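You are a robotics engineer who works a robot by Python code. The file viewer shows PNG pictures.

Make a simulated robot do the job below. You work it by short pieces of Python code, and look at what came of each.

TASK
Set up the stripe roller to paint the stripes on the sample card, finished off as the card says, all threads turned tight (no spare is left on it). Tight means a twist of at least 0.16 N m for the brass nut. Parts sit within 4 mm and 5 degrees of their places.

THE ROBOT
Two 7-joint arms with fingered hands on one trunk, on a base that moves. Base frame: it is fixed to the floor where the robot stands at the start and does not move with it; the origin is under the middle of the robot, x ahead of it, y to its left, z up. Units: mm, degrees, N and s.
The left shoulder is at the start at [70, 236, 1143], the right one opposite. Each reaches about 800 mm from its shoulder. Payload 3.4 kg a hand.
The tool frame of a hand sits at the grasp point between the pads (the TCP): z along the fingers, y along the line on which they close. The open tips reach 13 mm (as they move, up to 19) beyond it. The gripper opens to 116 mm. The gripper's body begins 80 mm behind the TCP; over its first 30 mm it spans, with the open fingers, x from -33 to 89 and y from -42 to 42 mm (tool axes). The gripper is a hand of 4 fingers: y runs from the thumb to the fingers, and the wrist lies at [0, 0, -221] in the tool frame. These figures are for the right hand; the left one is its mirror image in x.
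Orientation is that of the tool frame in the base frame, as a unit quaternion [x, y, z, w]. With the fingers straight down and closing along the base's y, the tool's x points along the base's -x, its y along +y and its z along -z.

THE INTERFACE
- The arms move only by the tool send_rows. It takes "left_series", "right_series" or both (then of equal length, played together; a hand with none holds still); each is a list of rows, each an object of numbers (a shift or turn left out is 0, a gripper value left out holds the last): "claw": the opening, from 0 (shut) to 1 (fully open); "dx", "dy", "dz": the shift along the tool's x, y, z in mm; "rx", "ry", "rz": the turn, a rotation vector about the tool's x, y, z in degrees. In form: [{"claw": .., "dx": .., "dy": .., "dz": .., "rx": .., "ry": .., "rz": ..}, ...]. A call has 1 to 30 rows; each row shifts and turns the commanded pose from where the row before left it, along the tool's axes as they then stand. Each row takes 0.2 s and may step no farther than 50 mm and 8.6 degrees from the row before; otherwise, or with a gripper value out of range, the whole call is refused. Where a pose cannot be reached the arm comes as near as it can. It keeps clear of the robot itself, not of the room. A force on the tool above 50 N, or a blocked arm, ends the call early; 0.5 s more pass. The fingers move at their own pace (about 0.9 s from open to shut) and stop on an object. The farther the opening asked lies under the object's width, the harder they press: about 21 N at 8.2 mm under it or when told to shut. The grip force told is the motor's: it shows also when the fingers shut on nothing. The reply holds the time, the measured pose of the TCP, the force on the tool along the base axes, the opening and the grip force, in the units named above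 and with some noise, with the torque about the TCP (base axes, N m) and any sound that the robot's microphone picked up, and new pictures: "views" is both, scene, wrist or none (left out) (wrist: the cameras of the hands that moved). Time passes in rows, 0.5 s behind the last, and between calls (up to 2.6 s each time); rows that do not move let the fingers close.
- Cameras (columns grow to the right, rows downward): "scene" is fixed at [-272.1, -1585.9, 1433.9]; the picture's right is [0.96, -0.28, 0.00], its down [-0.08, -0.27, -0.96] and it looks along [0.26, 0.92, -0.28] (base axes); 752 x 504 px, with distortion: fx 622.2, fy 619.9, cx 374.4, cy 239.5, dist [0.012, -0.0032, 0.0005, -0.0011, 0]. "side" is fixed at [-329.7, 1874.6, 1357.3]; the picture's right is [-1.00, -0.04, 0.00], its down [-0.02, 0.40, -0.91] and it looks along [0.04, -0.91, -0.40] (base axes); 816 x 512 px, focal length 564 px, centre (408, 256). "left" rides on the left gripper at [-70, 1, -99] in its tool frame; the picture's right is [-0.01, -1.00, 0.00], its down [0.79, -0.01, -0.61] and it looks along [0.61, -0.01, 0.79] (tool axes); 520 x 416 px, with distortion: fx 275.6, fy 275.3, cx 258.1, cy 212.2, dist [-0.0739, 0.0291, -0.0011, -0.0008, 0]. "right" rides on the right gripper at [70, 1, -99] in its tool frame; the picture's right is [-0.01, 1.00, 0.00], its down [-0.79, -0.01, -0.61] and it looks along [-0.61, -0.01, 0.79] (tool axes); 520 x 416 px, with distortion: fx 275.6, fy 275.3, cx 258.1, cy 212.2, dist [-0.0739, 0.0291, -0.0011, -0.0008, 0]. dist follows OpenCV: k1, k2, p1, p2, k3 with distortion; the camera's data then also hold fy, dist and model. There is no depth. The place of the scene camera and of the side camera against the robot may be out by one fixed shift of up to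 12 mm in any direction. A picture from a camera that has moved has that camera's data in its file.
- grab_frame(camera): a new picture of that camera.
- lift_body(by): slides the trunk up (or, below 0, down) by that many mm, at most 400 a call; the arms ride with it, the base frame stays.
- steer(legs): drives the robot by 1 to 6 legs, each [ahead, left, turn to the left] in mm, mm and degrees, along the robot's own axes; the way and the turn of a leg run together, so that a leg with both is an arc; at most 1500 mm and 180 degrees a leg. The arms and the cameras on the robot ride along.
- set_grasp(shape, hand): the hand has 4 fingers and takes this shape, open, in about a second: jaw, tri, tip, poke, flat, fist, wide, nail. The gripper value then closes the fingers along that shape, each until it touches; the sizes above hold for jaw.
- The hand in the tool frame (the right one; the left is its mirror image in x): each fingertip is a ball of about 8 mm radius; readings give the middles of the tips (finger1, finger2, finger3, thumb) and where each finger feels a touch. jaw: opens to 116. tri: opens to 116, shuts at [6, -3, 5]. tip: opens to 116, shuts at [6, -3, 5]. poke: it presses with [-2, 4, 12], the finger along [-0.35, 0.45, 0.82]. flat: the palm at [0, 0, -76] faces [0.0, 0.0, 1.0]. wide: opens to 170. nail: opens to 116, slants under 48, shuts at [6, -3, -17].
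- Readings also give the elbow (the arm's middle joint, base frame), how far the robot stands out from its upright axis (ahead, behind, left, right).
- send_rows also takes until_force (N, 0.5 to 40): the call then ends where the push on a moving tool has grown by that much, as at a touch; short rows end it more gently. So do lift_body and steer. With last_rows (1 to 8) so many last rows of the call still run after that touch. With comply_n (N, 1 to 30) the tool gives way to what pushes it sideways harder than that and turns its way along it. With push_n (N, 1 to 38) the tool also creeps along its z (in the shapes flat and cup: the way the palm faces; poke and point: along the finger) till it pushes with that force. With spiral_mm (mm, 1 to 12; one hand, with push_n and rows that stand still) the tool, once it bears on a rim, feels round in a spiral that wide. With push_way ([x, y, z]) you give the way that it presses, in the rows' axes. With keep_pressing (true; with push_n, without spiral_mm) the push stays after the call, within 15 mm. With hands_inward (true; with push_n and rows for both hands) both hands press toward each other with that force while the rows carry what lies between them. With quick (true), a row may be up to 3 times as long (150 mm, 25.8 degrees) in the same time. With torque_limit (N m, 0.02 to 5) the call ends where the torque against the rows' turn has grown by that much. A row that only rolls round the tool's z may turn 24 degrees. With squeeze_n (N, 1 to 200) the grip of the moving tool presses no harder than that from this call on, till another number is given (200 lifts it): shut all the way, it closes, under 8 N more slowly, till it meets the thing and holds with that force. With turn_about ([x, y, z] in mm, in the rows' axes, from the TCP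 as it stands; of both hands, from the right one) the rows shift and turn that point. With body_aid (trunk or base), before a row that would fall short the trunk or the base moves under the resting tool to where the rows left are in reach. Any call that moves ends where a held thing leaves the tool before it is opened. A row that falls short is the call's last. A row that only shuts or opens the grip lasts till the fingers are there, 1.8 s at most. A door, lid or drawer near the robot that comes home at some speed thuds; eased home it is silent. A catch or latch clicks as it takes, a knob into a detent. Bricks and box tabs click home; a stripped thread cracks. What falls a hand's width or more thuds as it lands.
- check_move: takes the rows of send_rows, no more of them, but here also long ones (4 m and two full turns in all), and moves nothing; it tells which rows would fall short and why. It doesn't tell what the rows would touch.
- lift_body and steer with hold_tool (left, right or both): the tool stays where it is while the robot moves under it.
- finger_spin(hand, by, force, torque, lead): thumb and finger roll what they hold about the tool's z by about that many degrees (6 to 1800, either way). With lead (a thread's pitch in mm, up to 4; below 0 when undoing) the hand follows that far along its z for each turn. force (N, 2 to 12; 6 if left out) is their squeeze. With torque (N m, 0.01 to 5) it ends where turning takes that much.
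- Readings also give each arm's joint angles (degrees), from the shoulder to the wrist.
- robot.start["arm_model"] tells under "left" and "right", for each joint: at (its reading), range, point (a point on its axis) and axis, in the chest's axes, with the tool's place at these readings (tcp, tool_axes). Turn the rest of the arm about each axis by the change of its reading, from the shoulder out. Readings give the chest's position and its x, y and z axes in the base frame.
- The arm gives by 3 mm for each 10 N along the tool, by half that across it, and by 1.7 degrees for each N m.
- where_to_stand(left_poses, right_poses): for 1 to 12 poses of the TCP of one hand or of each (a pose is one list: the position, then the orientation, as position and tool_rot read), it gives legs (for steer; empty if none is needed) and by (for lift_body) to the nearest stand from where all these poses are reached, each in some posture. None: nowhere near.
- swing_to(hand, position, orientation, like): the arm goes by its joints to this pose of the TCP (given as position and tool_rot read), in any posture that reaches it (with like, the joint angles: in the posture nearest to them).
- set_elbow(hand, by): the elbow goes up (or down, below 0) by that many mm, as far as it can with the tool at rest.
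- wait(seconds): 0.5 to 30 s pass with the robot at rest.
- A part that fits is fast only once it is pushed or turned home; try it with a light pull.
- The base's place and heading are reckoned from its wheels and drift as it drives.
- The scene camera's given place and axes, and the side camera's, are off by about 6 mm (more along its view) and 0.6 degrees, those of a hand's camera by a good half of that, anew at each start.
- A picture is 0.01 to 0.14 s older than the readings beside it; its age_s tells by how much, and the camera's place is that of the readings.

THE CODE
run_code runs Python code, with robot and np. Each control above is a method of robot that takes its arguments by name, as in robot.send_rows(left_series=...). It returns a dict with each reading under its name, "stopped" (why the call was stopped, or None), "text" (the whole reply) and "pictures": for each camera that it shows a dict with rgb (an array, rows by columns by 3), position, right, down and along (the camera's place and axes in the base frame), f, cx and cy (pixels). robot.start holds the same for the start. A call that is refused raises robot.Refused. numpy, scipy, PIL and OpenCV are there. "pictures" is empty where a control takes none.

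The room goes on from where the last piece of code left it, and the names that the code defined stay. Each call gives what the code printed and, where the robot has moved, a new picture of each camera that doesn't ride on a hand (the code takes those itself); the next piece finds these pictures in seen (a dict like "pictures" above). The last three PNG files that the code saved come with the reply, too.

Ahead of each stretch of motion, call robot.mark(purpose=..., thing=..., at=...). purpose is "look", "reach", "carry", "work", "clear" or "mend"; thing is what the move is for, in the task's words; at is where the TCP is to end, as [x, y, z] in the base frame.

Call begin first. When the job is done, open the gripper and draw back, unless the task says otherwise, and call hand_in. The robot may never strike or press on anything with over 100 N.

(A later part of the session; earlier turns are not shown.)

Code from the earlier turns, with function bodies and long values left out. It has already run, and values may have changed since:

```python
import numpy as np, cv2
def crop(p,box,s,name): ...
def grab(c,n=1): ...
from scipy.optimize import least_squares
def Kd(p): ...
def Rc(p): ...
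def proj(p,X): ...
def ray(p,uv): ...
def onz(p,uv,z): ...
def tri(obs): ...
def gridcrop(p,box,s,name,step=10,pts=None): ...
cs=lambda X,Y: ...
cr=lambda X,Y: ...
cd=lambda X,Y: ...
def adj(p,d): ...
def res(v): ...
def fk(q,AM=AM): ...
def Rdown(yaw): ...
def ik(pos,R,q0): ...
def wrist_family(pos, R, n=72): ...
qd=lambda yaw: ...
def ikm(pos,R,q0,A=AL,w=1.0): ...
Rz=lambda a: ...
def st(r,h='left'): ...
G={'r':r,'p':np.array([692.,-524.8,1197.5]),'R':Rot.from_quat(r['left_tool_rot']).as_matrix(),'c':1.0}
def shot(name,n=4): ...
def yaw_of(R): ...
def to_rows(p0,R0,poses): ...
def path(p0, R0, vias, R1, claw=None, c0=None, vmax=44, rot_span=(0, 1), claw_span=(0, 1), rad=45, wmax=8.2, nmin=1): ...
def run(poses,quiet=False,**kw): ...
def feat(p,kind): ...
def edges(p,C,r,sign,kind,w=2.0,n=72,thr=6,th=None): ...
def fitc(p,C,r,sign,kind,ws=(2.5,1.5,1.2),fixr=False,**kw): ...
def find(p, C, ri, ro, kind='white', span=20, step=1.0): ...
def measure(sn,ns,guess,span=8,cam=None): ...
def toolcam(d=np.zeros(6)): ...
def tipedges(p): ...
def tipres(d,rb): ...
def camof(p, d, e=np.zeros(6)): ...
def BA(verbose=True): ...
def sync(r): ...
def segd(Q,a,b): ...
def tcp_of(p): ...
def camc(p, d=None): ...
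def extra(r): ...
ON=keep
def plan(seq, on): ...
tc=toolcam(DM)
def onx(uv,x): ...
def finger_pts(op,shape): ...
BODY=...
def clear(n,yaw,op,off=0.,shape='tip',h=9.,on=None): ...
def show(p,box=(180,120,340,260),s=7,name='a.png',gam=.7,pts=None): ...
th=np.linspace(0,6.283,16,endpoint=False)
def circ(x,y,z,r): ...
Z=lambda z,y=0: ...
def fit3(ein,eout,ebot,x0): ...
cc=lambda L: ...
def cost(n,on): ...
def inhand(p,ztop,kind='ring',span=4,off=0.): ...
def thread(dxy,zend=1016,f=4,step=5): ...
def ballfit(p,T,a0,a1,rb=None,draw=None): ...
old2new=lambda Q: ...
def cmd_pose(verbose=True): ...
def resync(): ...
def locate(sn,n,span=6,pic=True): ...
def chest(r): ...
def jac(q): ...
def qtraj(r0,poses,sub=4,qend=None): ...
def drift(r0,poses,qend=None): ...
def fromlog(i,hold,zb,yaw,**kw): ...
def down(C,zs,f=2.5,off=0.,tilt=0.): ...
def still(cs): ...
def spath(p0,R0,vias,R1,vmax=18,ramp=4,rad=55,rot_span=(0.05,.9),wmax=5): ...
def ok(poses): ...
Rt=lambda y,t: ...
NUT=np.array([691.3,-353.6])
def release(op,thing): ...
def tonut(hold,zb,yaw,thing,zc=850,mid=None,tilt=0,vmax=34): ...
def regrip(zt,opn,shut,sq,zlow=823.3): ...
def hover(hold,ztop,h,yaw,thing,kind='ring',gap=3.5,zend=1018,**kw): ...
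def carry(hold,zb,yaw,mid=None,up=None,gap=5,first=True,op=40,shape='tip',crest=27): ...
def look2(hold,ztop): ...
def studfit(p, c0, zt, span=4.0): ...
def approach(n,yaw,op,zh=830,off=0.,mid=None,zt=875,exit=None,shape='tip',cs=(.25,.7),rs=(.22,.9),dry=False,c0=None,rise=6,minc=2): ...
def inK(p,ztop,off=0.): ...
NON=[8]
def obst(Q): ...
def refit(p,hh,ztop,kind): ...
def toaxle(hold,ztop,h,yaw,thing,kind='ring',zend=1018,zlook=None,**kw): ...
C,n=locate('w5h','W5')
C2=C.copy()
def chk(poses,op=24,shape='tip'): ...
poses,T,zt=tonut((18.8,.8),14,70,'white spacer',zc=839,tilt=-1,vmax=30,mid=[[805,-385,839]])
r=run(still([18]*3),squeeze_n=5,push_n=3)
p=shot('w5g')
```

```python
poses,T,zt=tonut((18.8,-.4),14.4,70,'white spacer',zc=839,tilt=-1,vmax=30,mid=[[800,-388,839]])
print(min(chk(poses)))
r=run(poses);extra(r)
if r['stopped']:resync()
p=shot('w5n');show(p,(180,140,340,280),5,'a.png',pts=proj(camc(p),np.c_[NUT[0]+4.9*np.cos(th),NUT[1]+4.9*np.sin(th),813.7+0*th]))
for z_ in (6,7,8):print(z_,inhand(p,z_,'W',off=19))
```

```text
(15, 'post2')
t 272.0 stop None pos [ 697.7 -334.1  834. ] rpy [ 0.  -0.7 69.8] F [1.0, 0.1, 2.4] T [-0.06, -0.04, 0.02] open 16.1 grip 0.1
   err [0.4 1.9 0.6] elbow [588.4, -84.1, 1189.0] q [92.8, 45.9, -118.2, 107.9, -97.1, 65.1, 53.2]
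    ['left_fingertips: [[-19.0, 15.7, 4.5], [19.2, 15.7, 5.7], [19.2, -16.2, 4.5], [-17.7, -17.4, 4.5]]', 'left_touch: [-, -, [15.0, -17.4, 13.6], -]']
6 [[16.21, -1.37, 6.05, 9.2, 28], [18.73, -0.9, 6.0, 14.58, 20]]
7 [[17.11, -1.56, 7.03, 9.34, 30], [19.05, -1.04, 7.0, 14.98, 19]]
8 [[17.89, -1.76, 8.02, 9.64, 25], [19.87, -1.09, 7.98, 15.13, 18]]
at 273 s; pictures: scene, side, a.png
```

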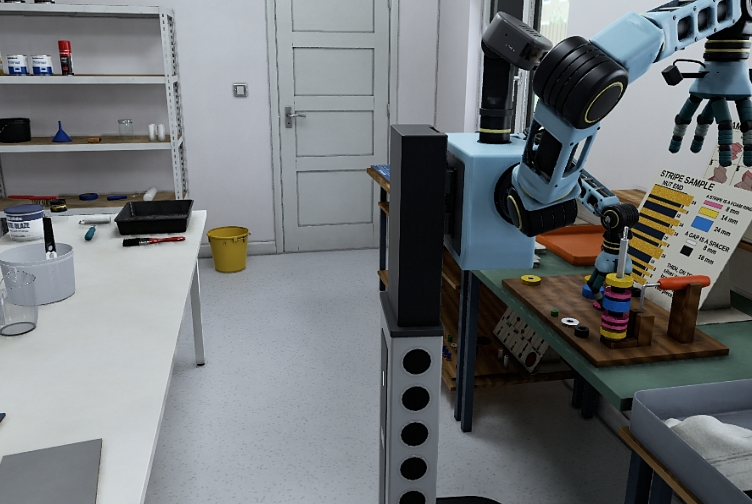

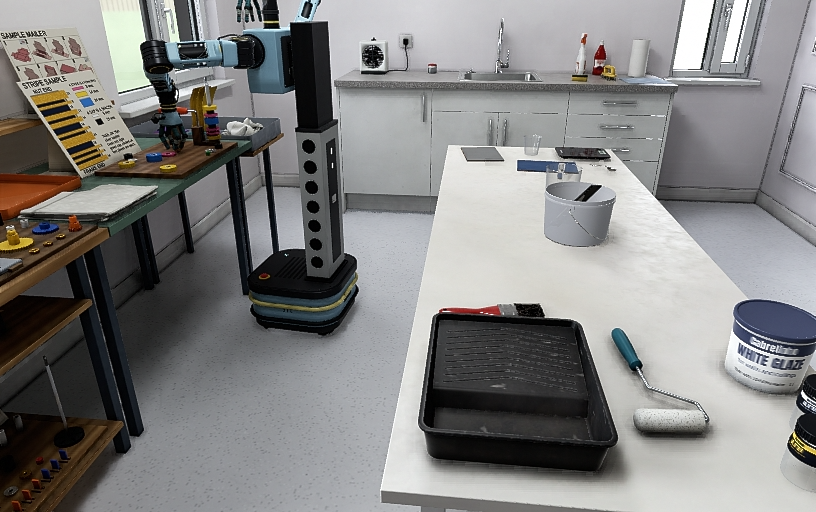

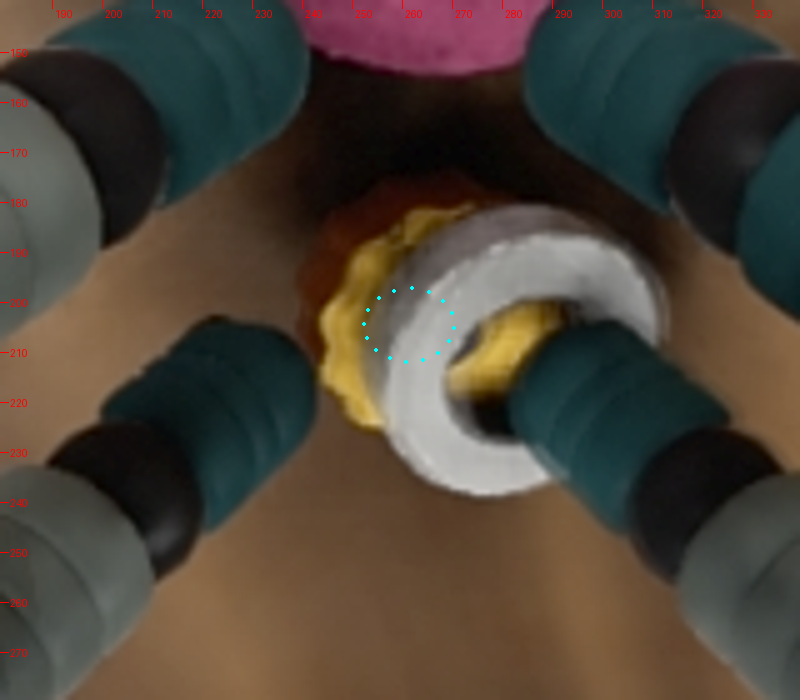

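```python
p=shot('w5n2');show(p,(220,150,340,260),8,'a.png')
q=grab('side',3);gridcrop(q,(130,100,230,170),9,'b.png')
q=grab('scene',3);gridcrop(q,(560,260,660,340),9,'c.png')
```

```text
at 273 s; pictures: a.png, b.png, c.png
```

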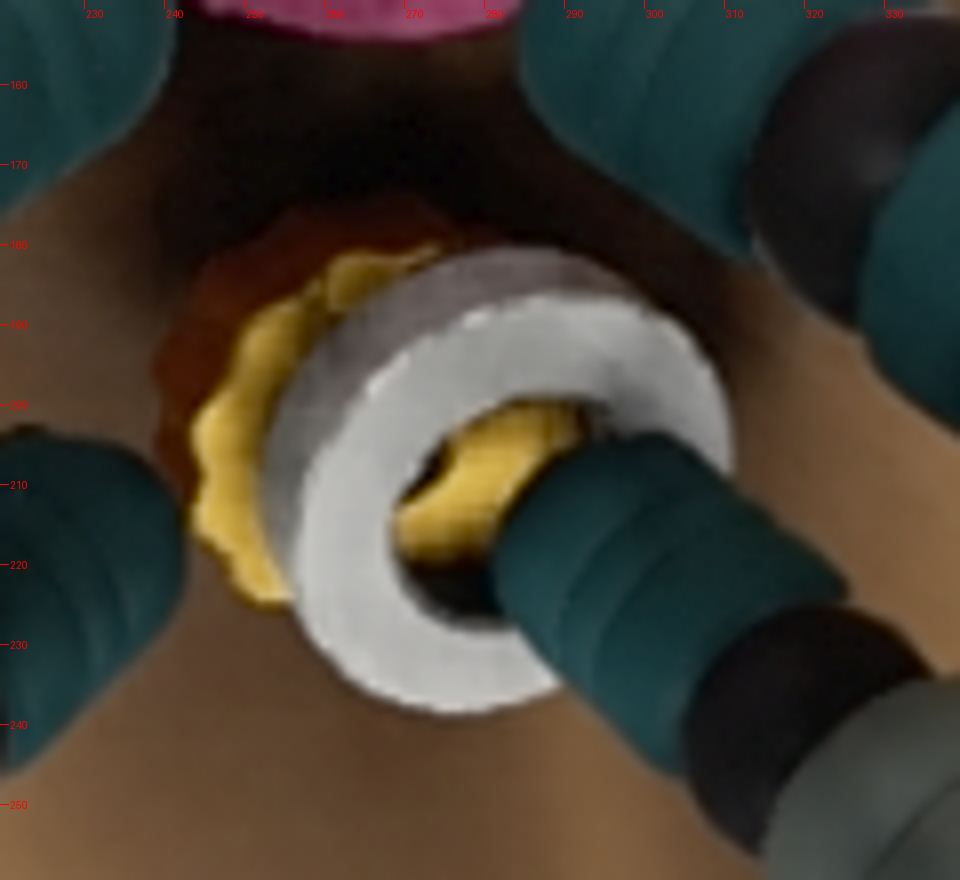

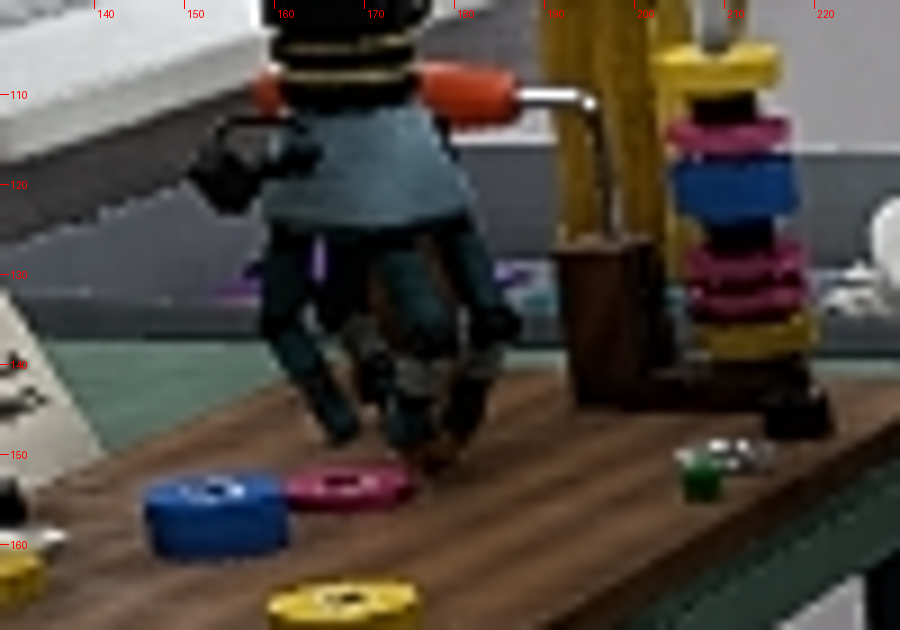

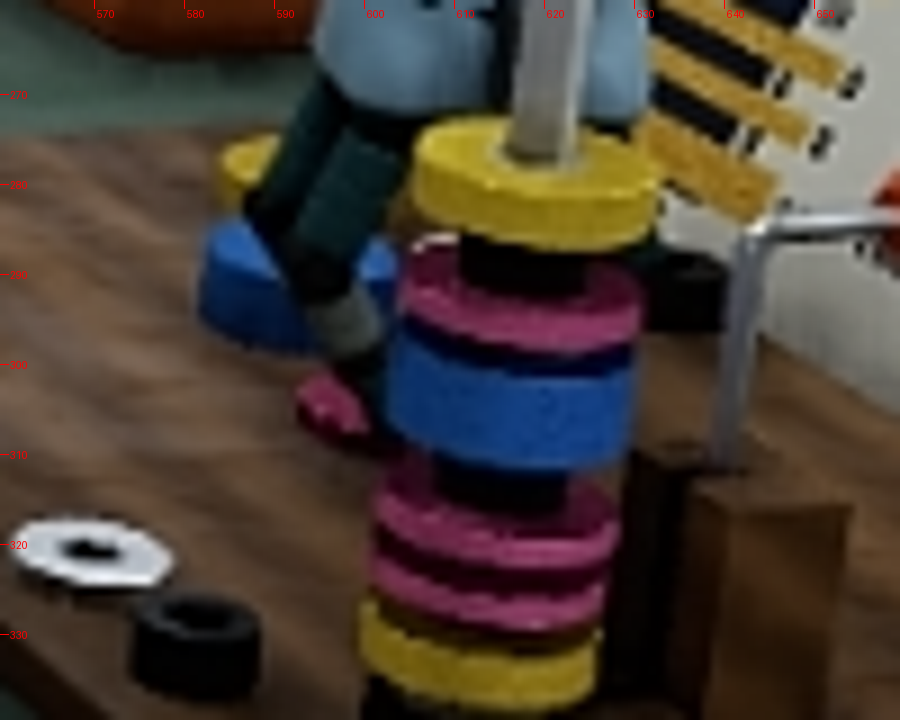

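```python
def fit3(sets,x0):
    def res(v):
        n=np.array([v[3],v[4],1.]);n/=np.linalg.norm(n);out=[]
        for uv,r_ in sets:
            d=ray(tc,np.array(uv,float));t=((v[:3]-tc['position'])@n)/(d@n);X=tc['position']+d*t[:,None]
            out+=list(np.linalg.norm(X-v[:3],axis=1)-r_)
        return out
    s=least_squares(res,x0);return s.x.round(2),np.std(s.fun).round(2)
o=[(256.7,220),(260,207),(266,198),(278,189.5),(288,186.3),(298,187),(306,194),(310.5,203),(311,208),(288,235),(276,238.6),(265,235),(259,228)]
i=[(268.5,215),(272,206),(280,201),(288,199),(295,200),(280,228),(272,224)]
for g in (-.3,.3):print('spacer',fit3([(o,15.5),(i,8.6)],[19,-12,12,0,g]))
nt=[(243.5,213),(243.5,203),(249,190),(260,182),(273,180),(252,224)]
nb=[(238.5,203),(239,194),(244,183),(256,175),(270,173.5)]
for nm,uv,z in (('top',nt,20),('bottom',nb,34)):
    e=onz(tc,np.array(uv,float),z);s=least_squares(lambda v:np.linalg.norm(e[:,:2]-v[:2],axis=1)-14.3,[19,0]);print(nm,s.x.round(1),s.fun.round(1))
print(G['R'].T@(np.array([*NUT,813.7])-G['p']))
```

```text
spacer (array([ 18.34, -12.32,  10.98,   0.11,   0.37]), np.float64(0.31))
spacer (array([ 18.34, -12.32,  10.98,   0.11,   0.37]), np.float64(0.31))
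top [19.3 -3.9] [ 0.3 -1.1 -0.4  0.8  1.6  2.1]
bottom [22.5 -1.3] [ 1.3 -0.4 -0.7 -0.   1. ]
[18.88726203 -0.4        19.39923848]
at 273 s; pictures: none, as the robot has not moved
```

```python
robot.mark(purpose='mend',thing='white spacer',at=[*map(float,G['p']+[0,0,9])])
p0=G['p'].copy();R=G['R']
r=run([(p0+[0,0,z]+R[:,1]*y,R,None) for z,y in ((.7,1),(1.5,2.2),(2.5,3),(4,3),(6.5,2),(9,0))]);extra(r)
p=shot('w5n3');show(p,(200,130,340,260),7,'a.png',pts=proj(camc(p),np.c_[NUT[0]+14.3*np.cos(th),NUT[1]+14.3*np.sin(th),813.7+0*th]))
```

```text
t 274.4 stop None pos [ 697.2 -335.   842.3] rpy [ 0.3 -0.8 69.9] F [0.1, 0.2, 0.1] T [-0.01, 0.02, 0.01] open 17.7 grip 0.1
   err [-0.1  1.  -0.1] elbow [589.2, -83.3, 1196.2] q [94.6, 45.9, -118.9, 108.6, -95.9, 65.4, 53.3]
    ['left_fingertips: [[-19.0, 17.0, 3.8], [18.6, 16.5, 4.8], [18.9, -17.1, 5.1], [-17.7, -17.4, 4.5]]']
at 274 s; pictures: scene, side, a.png
```

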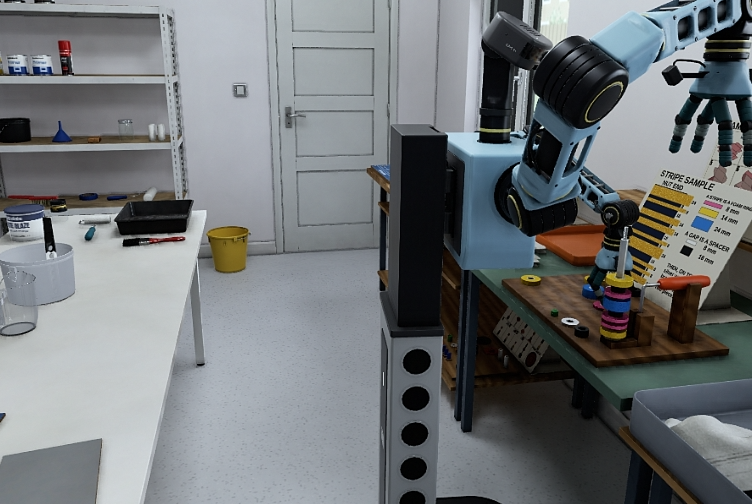

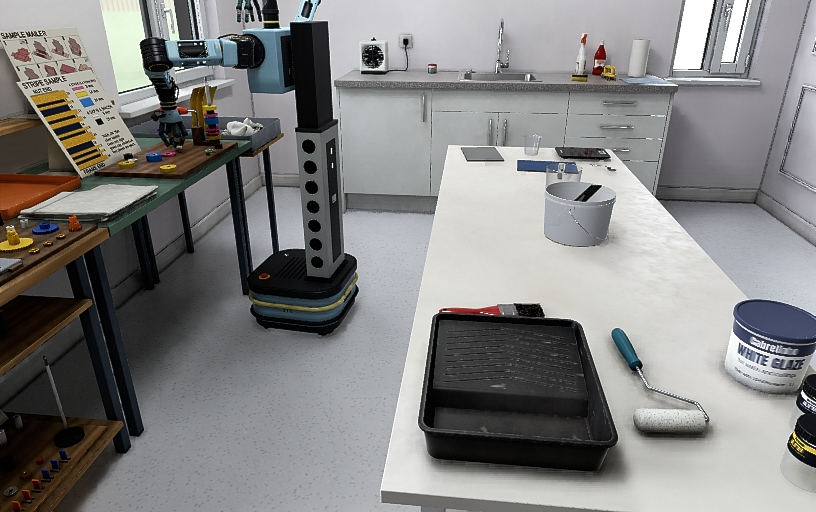

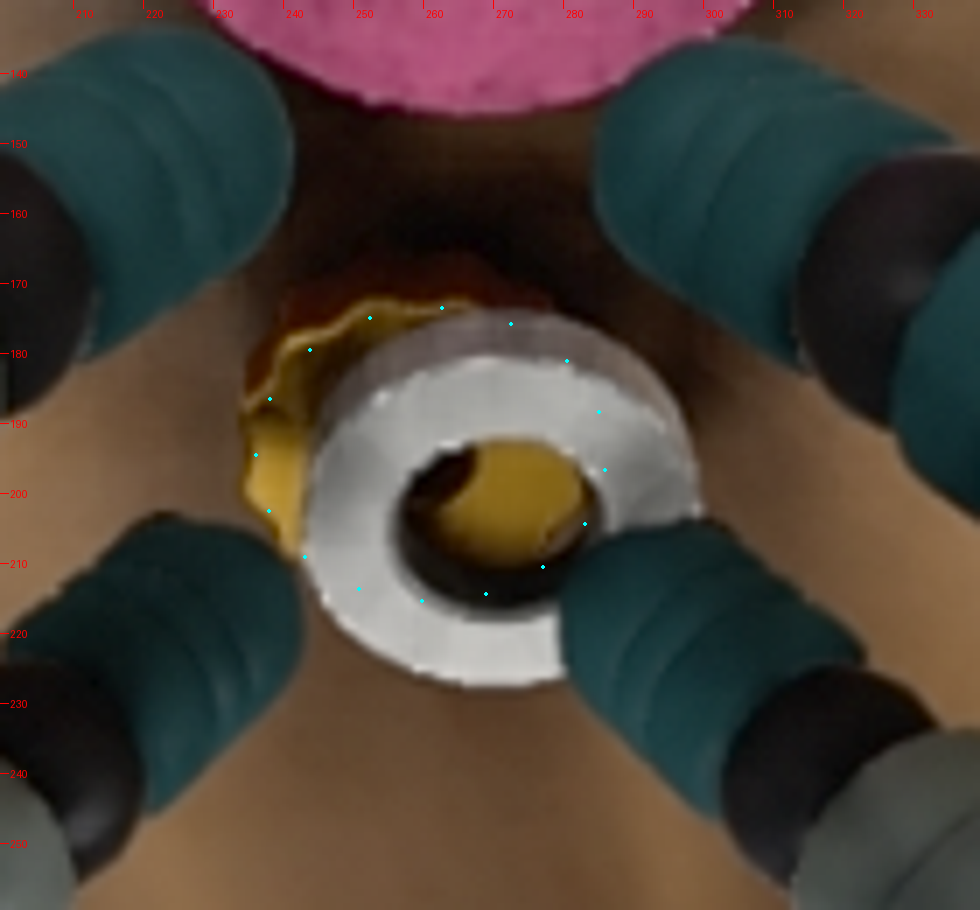

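```python
o=[(243.3,205),(246,194),(254,186),(262,181.6),(270,180.4),(280,182),(290,187.5),(297,196),(277,227),(268,227.8),(257,225),(248,218)]
print(fit3([(o,15.5)],[20,-6,20,0,0]))
c=camc(p);Cs=G['p']+G['R']@[20.5,-6,20.3];f1=fitc(c,Cs,15.6,-1,'white',ws=(2.5,1.5,1),thr=3);f2=fitc(c,Cs,8.4,1,'white',ws=(2.5,1.5,1),thr=3)
for f in (f1,f2):print((G['R'].T@(f['C']-G['p'])).round(2),f['r'],f['n'])
print(G['R'].T@(np.array([*NUT,813.7])-G['p']))
```

```text
(array([ 2.213e+01, -5.780e+00,  2.309e+01,  1.000e-01, -1.000e-02]), np.float64(0.12))
[20.06 -5.84 20.31] 15.779306531589972 52
[20.37 -5.66 20.3 ] 8.859367867919044 60
[19.04433369 -0.4        28.39786773]
at 274 s; pictures: none, as the robot has not moved
```

```python
R=G['R'];T=(G['p']+R@[1.0,-1.8,0])[:2]
robot.mark(purpose='mend',thing='white spacer',at=[*map(float,T),823.3])
r=run([(np.array([*T,842]),R,47/116),(np.array([*T,840]),R,None)]+[(np.array([*T,z]),R,None) for z in (836,832,828,825,823.3)],until_force=2.5);extra(r)
assert not r['stopped']
r=run(still([18,None,None,None]),squeeze_n=7);extra(r)
p=shot('w5r');show(p,(180,140,340,280),5,'a.png')
for z_ in (0,1,2,3):print(z_,inhand(p,z_,'W',off=19))
```

```text
t 276.2 stop None pos [ 697.2 -337.3  824.3] rpy [ 0.3 -0.8 69.9] F [0.8, 0.7, 0.6] T [-0.02, 0.0, 0.02] open 46.1 grip 0.0
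   err [-1.4  0.3  1. ] elbow [590.7, -91.4, 1185.4] q [92.1, 44.4, -119.4, 106.5, -97.4, 63.5, 53.6]
    ['left_fingertips: [[-19.4, 30.9, 5.1], [19.2, 32.1, 4.5], [18.4, -32.2, 5.5], [-17.6, -31.0, 5.4]]']
t 282.0 stop None pos [ 697.2 -337.   824.2] rpy [ 0.3 -0.8 69.9] F [0.1, 0.3, 0.3] T [0.01, 0.02, 0.02] open 23.0 grip 7.3
   err [-1.4  0.6  0.9] elbow [592.3, -89.8, 1187.4] q [92.1, 44.5, -119.5, 106.5, -97.5, 63.5, 53.5]
    ['left_fingertips: [[-18.5, 11.5, 1.5], [19.4, 20.9, 4.4], [18.6, -21.8, 3.9], [-18.3, -13.0, 2.3]]', 'left_touch: [-, [18.3, 15.7, 4.7], [18.8, -14.9, 3.9], -]']
0 [[17.78, 0.09, 0.02, 8.29, 72], [18.15, 0.1, 0.01, 15.53, 62]]
1 [[18.63, 0.07, 1.01, 8.37, 72], [19.0, 0.08, 1.0, 15.68, 62]]
2 [[19.48, 0.05, 1.99, 8.45, 72], [19.85, 0.05, 1.99, 15.83, 62]]
3 [[20.33, 0.03, 2.98, 8.53, 72], [20.7, 0.03, 2.97, 15.98, 62]]
at 282 s; pictures: scene, side, a.png
```

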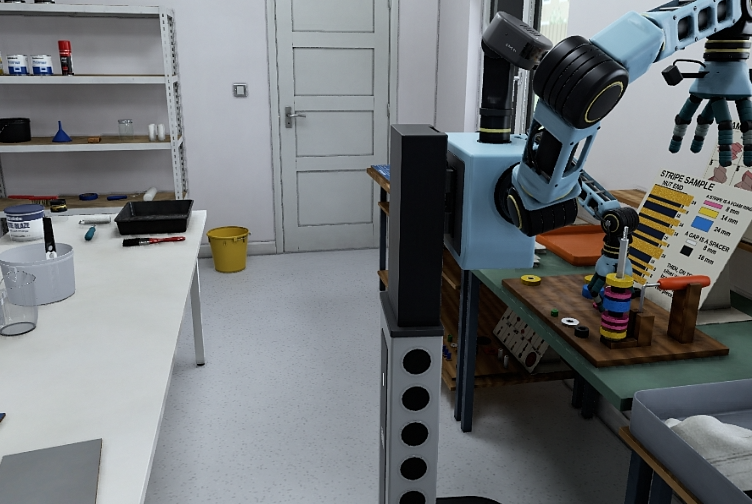

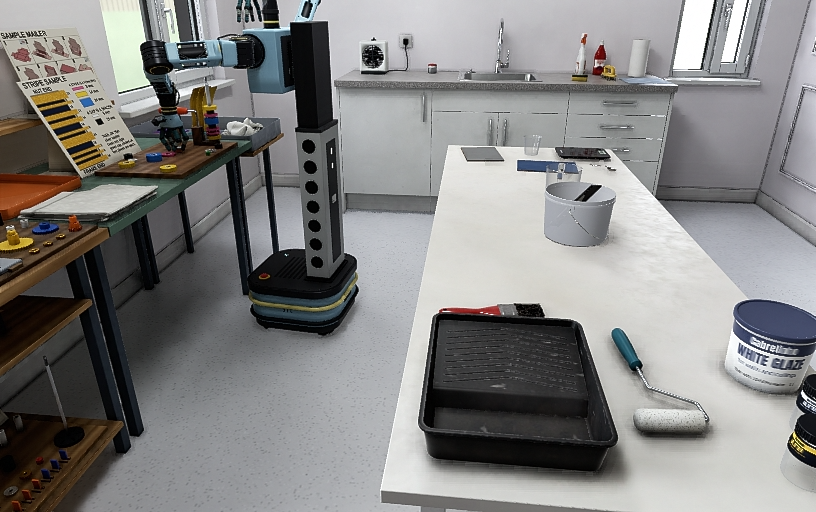

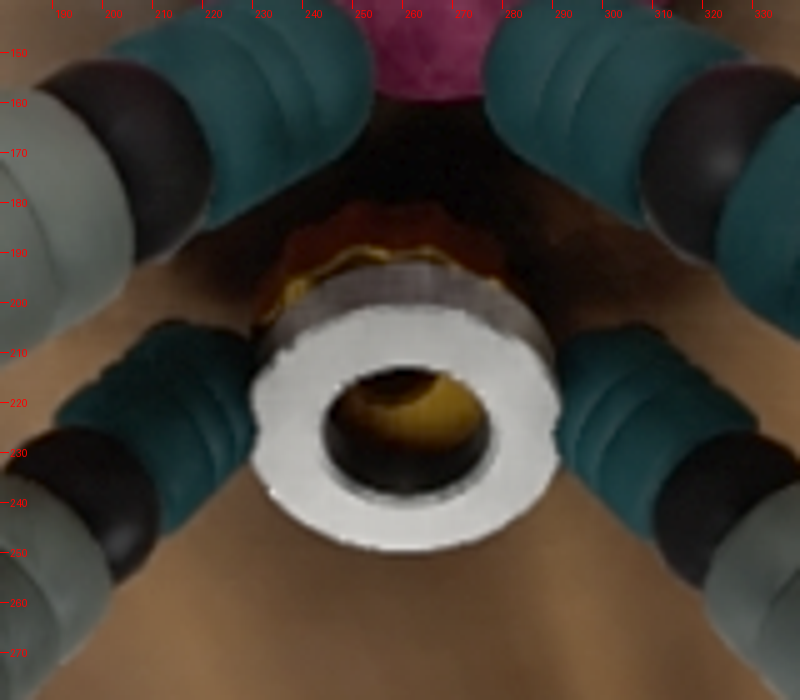

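```python
ON.discard('W5')
d=toaxle((18.5,.1),.7,8,45,'white spacer',kind='W',op=24)
```

```text
(23, 'axle') 12 [[646.0, -423.0, 1113.0], [624.0, -459.0, 1112.0], [611.0, -480.0, 1102.0], [609.0, -483.0, 1092.0]]
t 284.9 stop None pos [ 609.3 -483.5 1091.9] rpy [ 0.3  0.  44.9] F [0.1, 0.4, 0.1] T [0.03, -0.03, -0.01] open 22.7 grip 6.8
   err [-0.1 -0.9 -0.3] elbow [592.6, -178.4, 1313.4] q [118.4, 24.6, -96.3, 108.8, -63.6, 87.6, 47.0]
    ['left_fingertips: [[-18.5, 11.5, 1.5], [19.4, 20.9, 4.4], [18.6, -21.8, 3.9], [-18.3, -13.0, 2.3]]', 'left_touch: [-, [18.1, 14.8, 4.0], [18.7, -15.1, 4.0], -]']
held [18.37, -0.05, 0.7, 8.43, 52]
t 286.6 stop None pos [ 608.4 -484.  1071.2] rpy [ 0.3  0.  44.9] F [0.6, 1.0, -0.8] T [0.03, 0.0, -0.06] open 22.7 grip 7.1
   err [-0.8 -1.4  1. ] elbow [596.8, -179.9, 1303.9] q [116.6, 24.7, -97.9, 110.4, -65.9, 85.3, 47.9]
    ['left_fingertips: [[-18.5, 11.5, 1.5], [19.4, 20.9, 4.4], [18.6, -21.8, 3.9], [-18.3, -13.0, 2.3]]', 'left_touch: [-, [18.1, 15.3, 4.3], [19.0, -15.5, 3.1], -]']
pred [[261.2 237.5]] zt -7.2999999999999545
held [18.37, -0.05, 0.7, 8.43, 52] stud (array([17.27,  0.95, -6.6 ]), 197, np.float64(5.5)) correct [-1.1  1. ]
at 287 s; pictures: scene, side, b.png, a.png
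```

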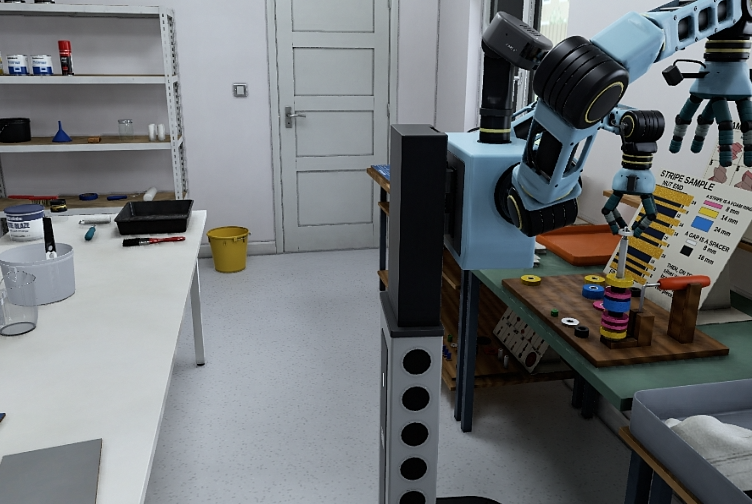

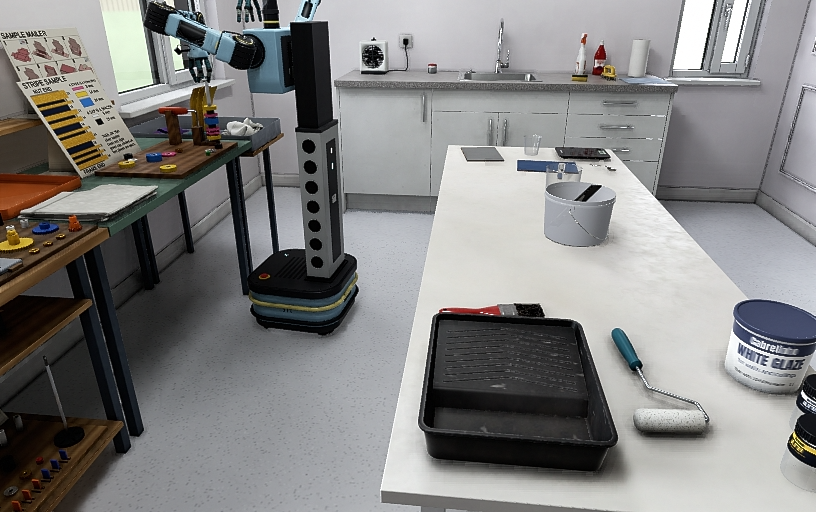

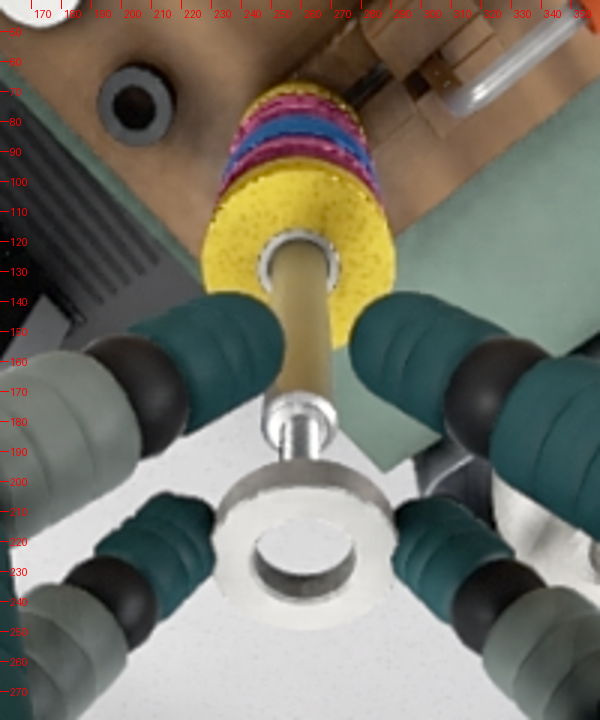

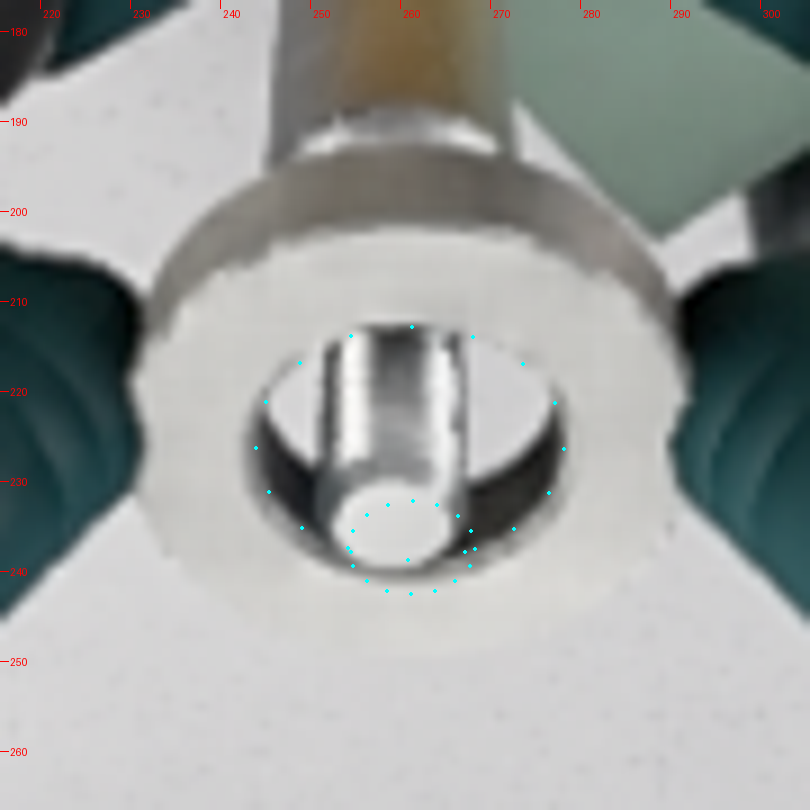

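```python
r=thread((-1.1,.9),zend=1020,f=3)
if r['stopped']:resync()
assert not r['stopped']
p=shot('h4',2);show(p,(160,100,360,340),3,'c.png')
r=release(44,'white spacer');NON[0]=12
assert not any(r.get('left_touch') or [])
poses=approach('Y2',72,56,zh=838,zt=890,cs=(0,.4),exit=70)
r=run(poses);extra(r)
C,n=locate('y2h','Y2')
```

```text
t 289.3 stop None pos [ 609.4 -480.7 1019.4] rpy [ 0.3  0.  44.9] F [0.2, -0.1, 0.2] T [-0.03, 0.01, 0.02] open 22.7 grip 7.0
   err [ 0.1  0.5 -0.6] elbow [609.6, -180.7, 1283.6] q [112.2, 24.9, -102.2, 113.4, -72.2, 80.0, 49.7]
    ['left_fingertips: [[-18.5, 11.5, 1.5], [19.4, 20.9, 4.4], [18.6, -21.8, 3.9], [-18.3, -13.0, 2.3]]', 'left_touch: [-, [18.9, 14.6, 3.6], [18.4, -15.1, 3.9], -]']
    ['left_fingertips: [[-19.2, 30.5, 4.7], [19.1, 29.8, 3.5], [18.7, -29.7, 5.5], [-18.0, -30.7, 5.2]]']
(6, 'axle') 13
t 294.8 stop None pos [ 797.2 -136.3  838.7] rpy [ 0.  -0.2 71.7] F [-0.1, 0.7, -0.3] T [0.01, -0.05, 0.02] open 55.8 grip 0.1
   err [0.7 0.  0.7] elbow [543.1, -24.7, 1192.4] q [94.1, 61.4, -119.8, 82.7, -84.5, 64.4, 11.3]
    ['left_fingertips: [[-19.2, 35.9, 4.3], [18.9, 36.3, 3.9], [18.6, -35.7, 4.5], [-18.3, -35.7, 5.1]]']
Y2 seen [ 795.4 -133.4  813.1] 8.46 64 11.28 72 shift [-2.1  1.9] in tool [-2.4  2.  24.9]
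at 295 s; pictures: scene, side, c.png, b.png, a.png
```

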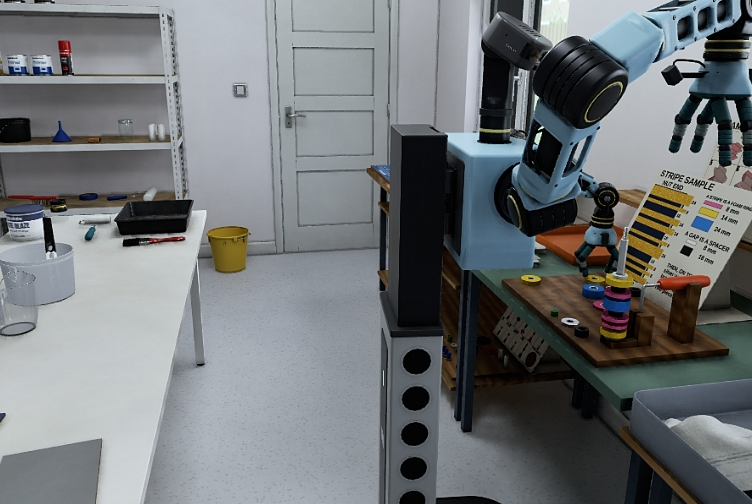

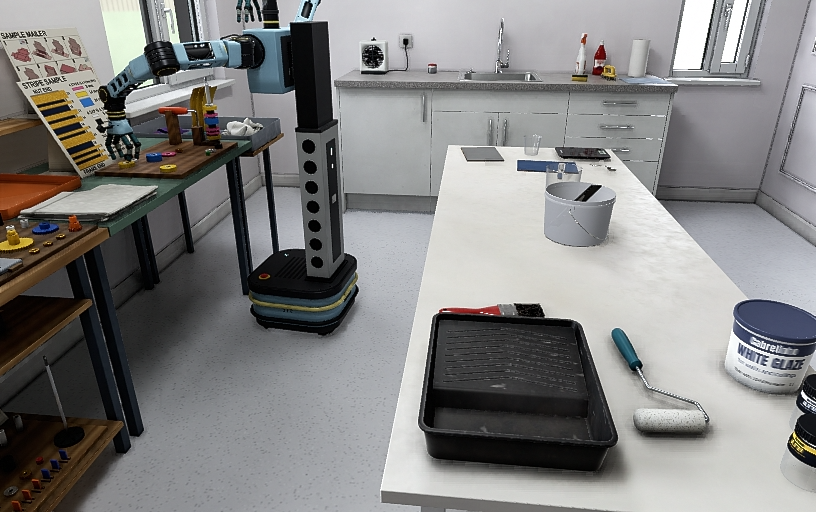

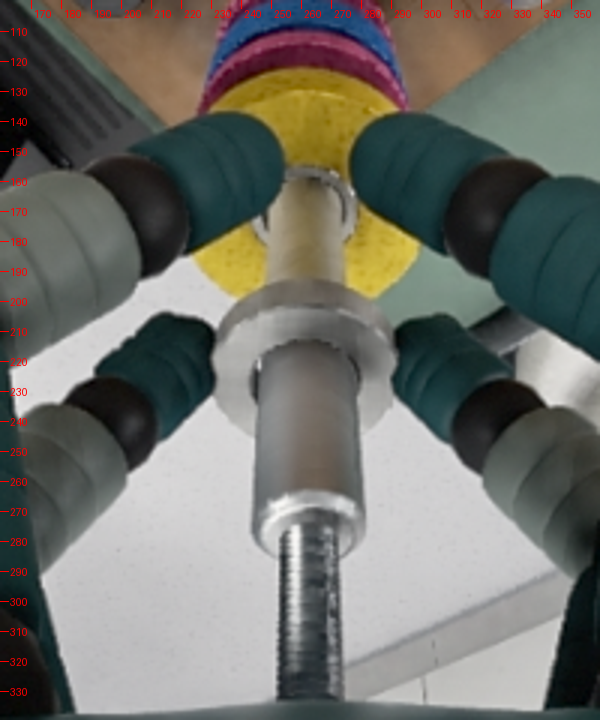

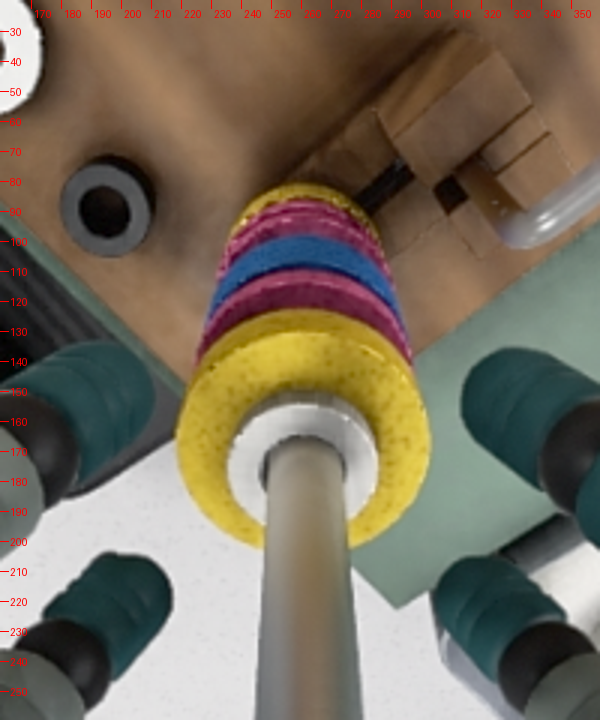

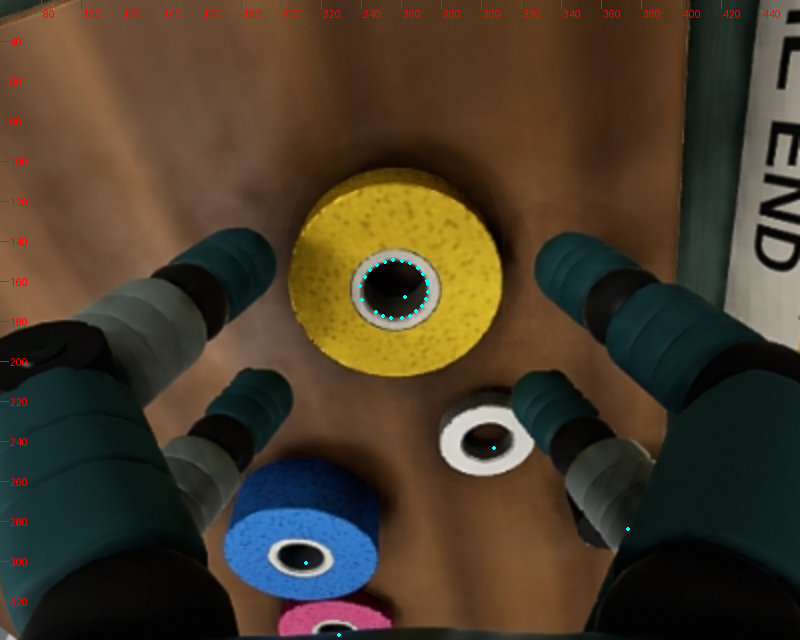

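```python
r=down(C,(832,827,822,818,815.5,814.8),f=2.5);extra(r)
assert G['p'][2]<816.5
r=run(still([28,None,None]),squeeze_n=9);extra(r)
p=shot('y2g');show(p,(160,80,360,260),4,'a.png')
for z_ in (0,1,2):print(inhand(p,z_,'ring'))
ON.discard('Y2')
print([(y,*clear('K3',y,38,off=-19,h=12)[0],*clear('K3',y,38,off=-19,h=12)[1]) for y in range(-40,101,10)])
```

```text
t 296.4 stop None pos [ 795.4 -133.9  814.9] rpy [ 0.  -0.2 71.7] F [-0.3, 0.1, -0.1] T [0.0, -0.02, 0.02] open 55.8 grip 0.0
   err [ 0.2 -0.6  0.1] elbow [545.1, -32.8, 1178.4] q [90.9, 60.4, -120.0, 80.8, -84.6, 61.3, 10.6]
    ['left_fingertips: [[-19.2, 35.9, 4.3], [18.9, 36.3, 3.9], [18.6, -35.7, 4.5], [-18.3, -35.7, 5.1]]']
t 297.5 stop None pos [ 795.4 -133.8  814.7] rpy [ 0.  -0.2 71.7] F [0.3, 0.4, -1.1] T [0.0, 0.0, 0.02] open 40.2 grip 8.8
   err [ 0.2 -0.5 -0.1] elbow [545.1, -32.8, 1178.4] q [90.9, 60.4, -120.0, 80.8, -84.6, 61.3, 10.6]
    ['left_fingertips: [[-19.3, 27.4, 3.4], [19.5, 28.5, 3.9], [19.0, -26.7, 4.1], [-19.0, -27.8, 4.1]]', 'left_touch: [[-16.5, 22.0, 3.6], [16.8, 23.9, 4.0], [15.8, -23.0, 4.6], [-14.5, -23.5, 4.2]]']
[[-0.12, 0.2, 0.0, 11.16, 72]]
[[0.57, 0.18, 1.0, 11.27, 72]]
[[1.26, 0.16, 2.0, 11.38, 72]]
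[(-40, -2.5, 'W3', 30.8, 'card'), (-30, -3.4, 'W3', 34.4, 'card'), (-20, -5.0, 'W3', 31.5, 'card'), (-10, -5.0, 'W3', 29.9, 'card'), (0, -4.3, 'W3', 29.8, 'card'), (10, 1.5, 'W3', 31.2, 'card'), (20, 9.2, 'W3', 34.1, 'card'), (30, 9.2, 'W3', 31.2, 'card'), (40, 8.4, 'W3', 27.9, 'card'), (50, 9.0, 'W3', 24.3, 'card'), (60, 11.0, 'W3', 20.1, 'card'), (70, 14.1, 'W3', 17.2, 'card'), (80, 17.9, 'W3', 15.6, 'card'), (90, 22.3, 'W3', 13.0, 'card'), (100, 26.9, 'W3', 8.4, 'card')]
at 298 s; pictures: scene, side, a.png
```

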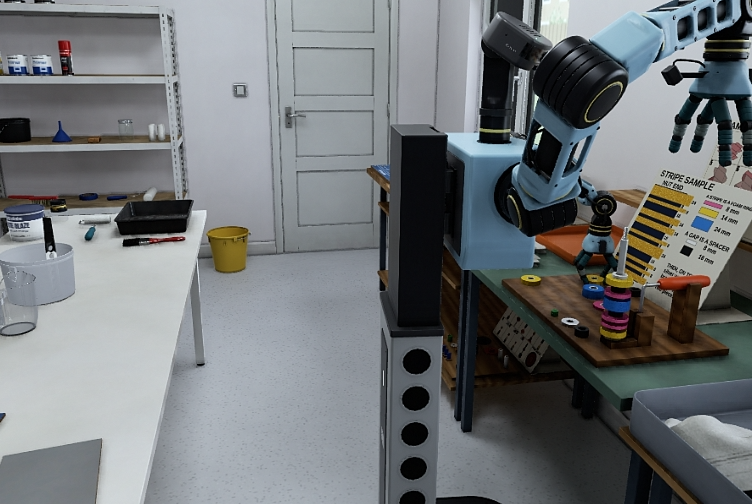

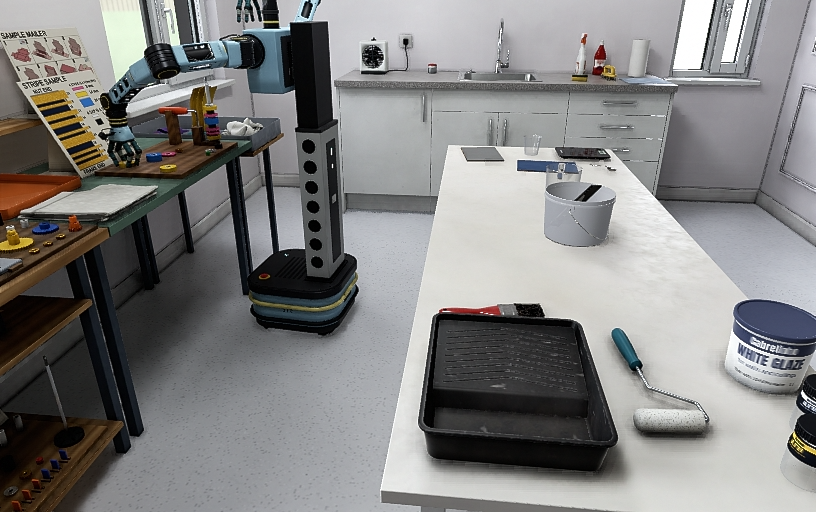

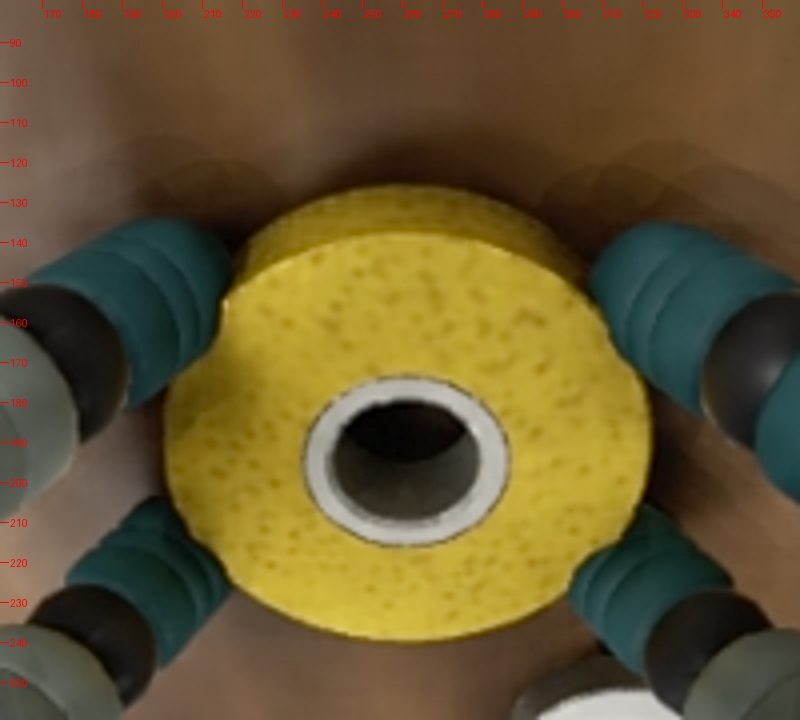

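```python
d=toaxle((.55,.2),1,14,30,'yellow foam ring',up=880)
```

```text
(21, 'axle') 15 [[633.0, -430.0, 1119.0], [611.0, -469.0, 1119.0], [598.0, -493.0, 1109.0], [597.0, -495.0, 1098.0]]
t 302.0 stop None pos [ 594.6 -495.5 1099. ] rpy [ 0.2  0.2 30.1] F [-0.3, 0.3, -0.4] T [0.02, 0.01, 0.0] open 40.2 grip 9.3
   err [-2.2 -0.   0.5] elbow [590.7, -188.9, 1324.1] q [121.0, 22.0, -96.5, 108.5, -60.9, 86.5, 33.9]
    ['left_fingertips: [[-18.9, 25.7, 3.7], [18.9, 28.3, 3.4], [19.0, -26.7, 4.1], [-17.5, -27.0, 4.3]]', 'left_touch: [[-15.9, 21.9, 4.1], [15.5, 23.6, 4.0], [15.9, -22.7, 4.5], [-15.0, -23.1, 2.9]]']
held [0.74, -0.36, 1.0, 11.3, 72]
t 303.9 stop None pos [ 596.5 -494.2 1069.3] rpy [ 0.2  0.2 30.1] F [0.1, 0.4, 0.6] T [-0.02, 0.03, 0.01] open 39.4 grip 8.6
   err [-0.2  0.7 -1.2] elbow [593.6, -186.7, 1314.7] q [118.5, 22.2, -98.8, 110.6, -64.2, 83.4, 34.9]
    ['left_fingertips: [[-18.9, 25.7, 3.7], [18.9, 28.3, 3.4], [19.0, -26.7, 4.1], [-17.5, -27.0, 4.3]]', 'left_touch: [[-15.4, 20.9, 4.0], [15.8, 24.1, 3.4], [16.0, -23.9, 4.6], [-15.2, -22.6, 4.0]]']
pred [[262.5 206.9]] zt -7.0
held [0.66, -0.56, 1.0, 11.34, 72] stud (array([ 0.14, -0.56, -7.84]), 241, np.float64(4.6)) correct [-0.52  0.  ]
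at 304 s; pictures: scene, side, b.png, a.png
```

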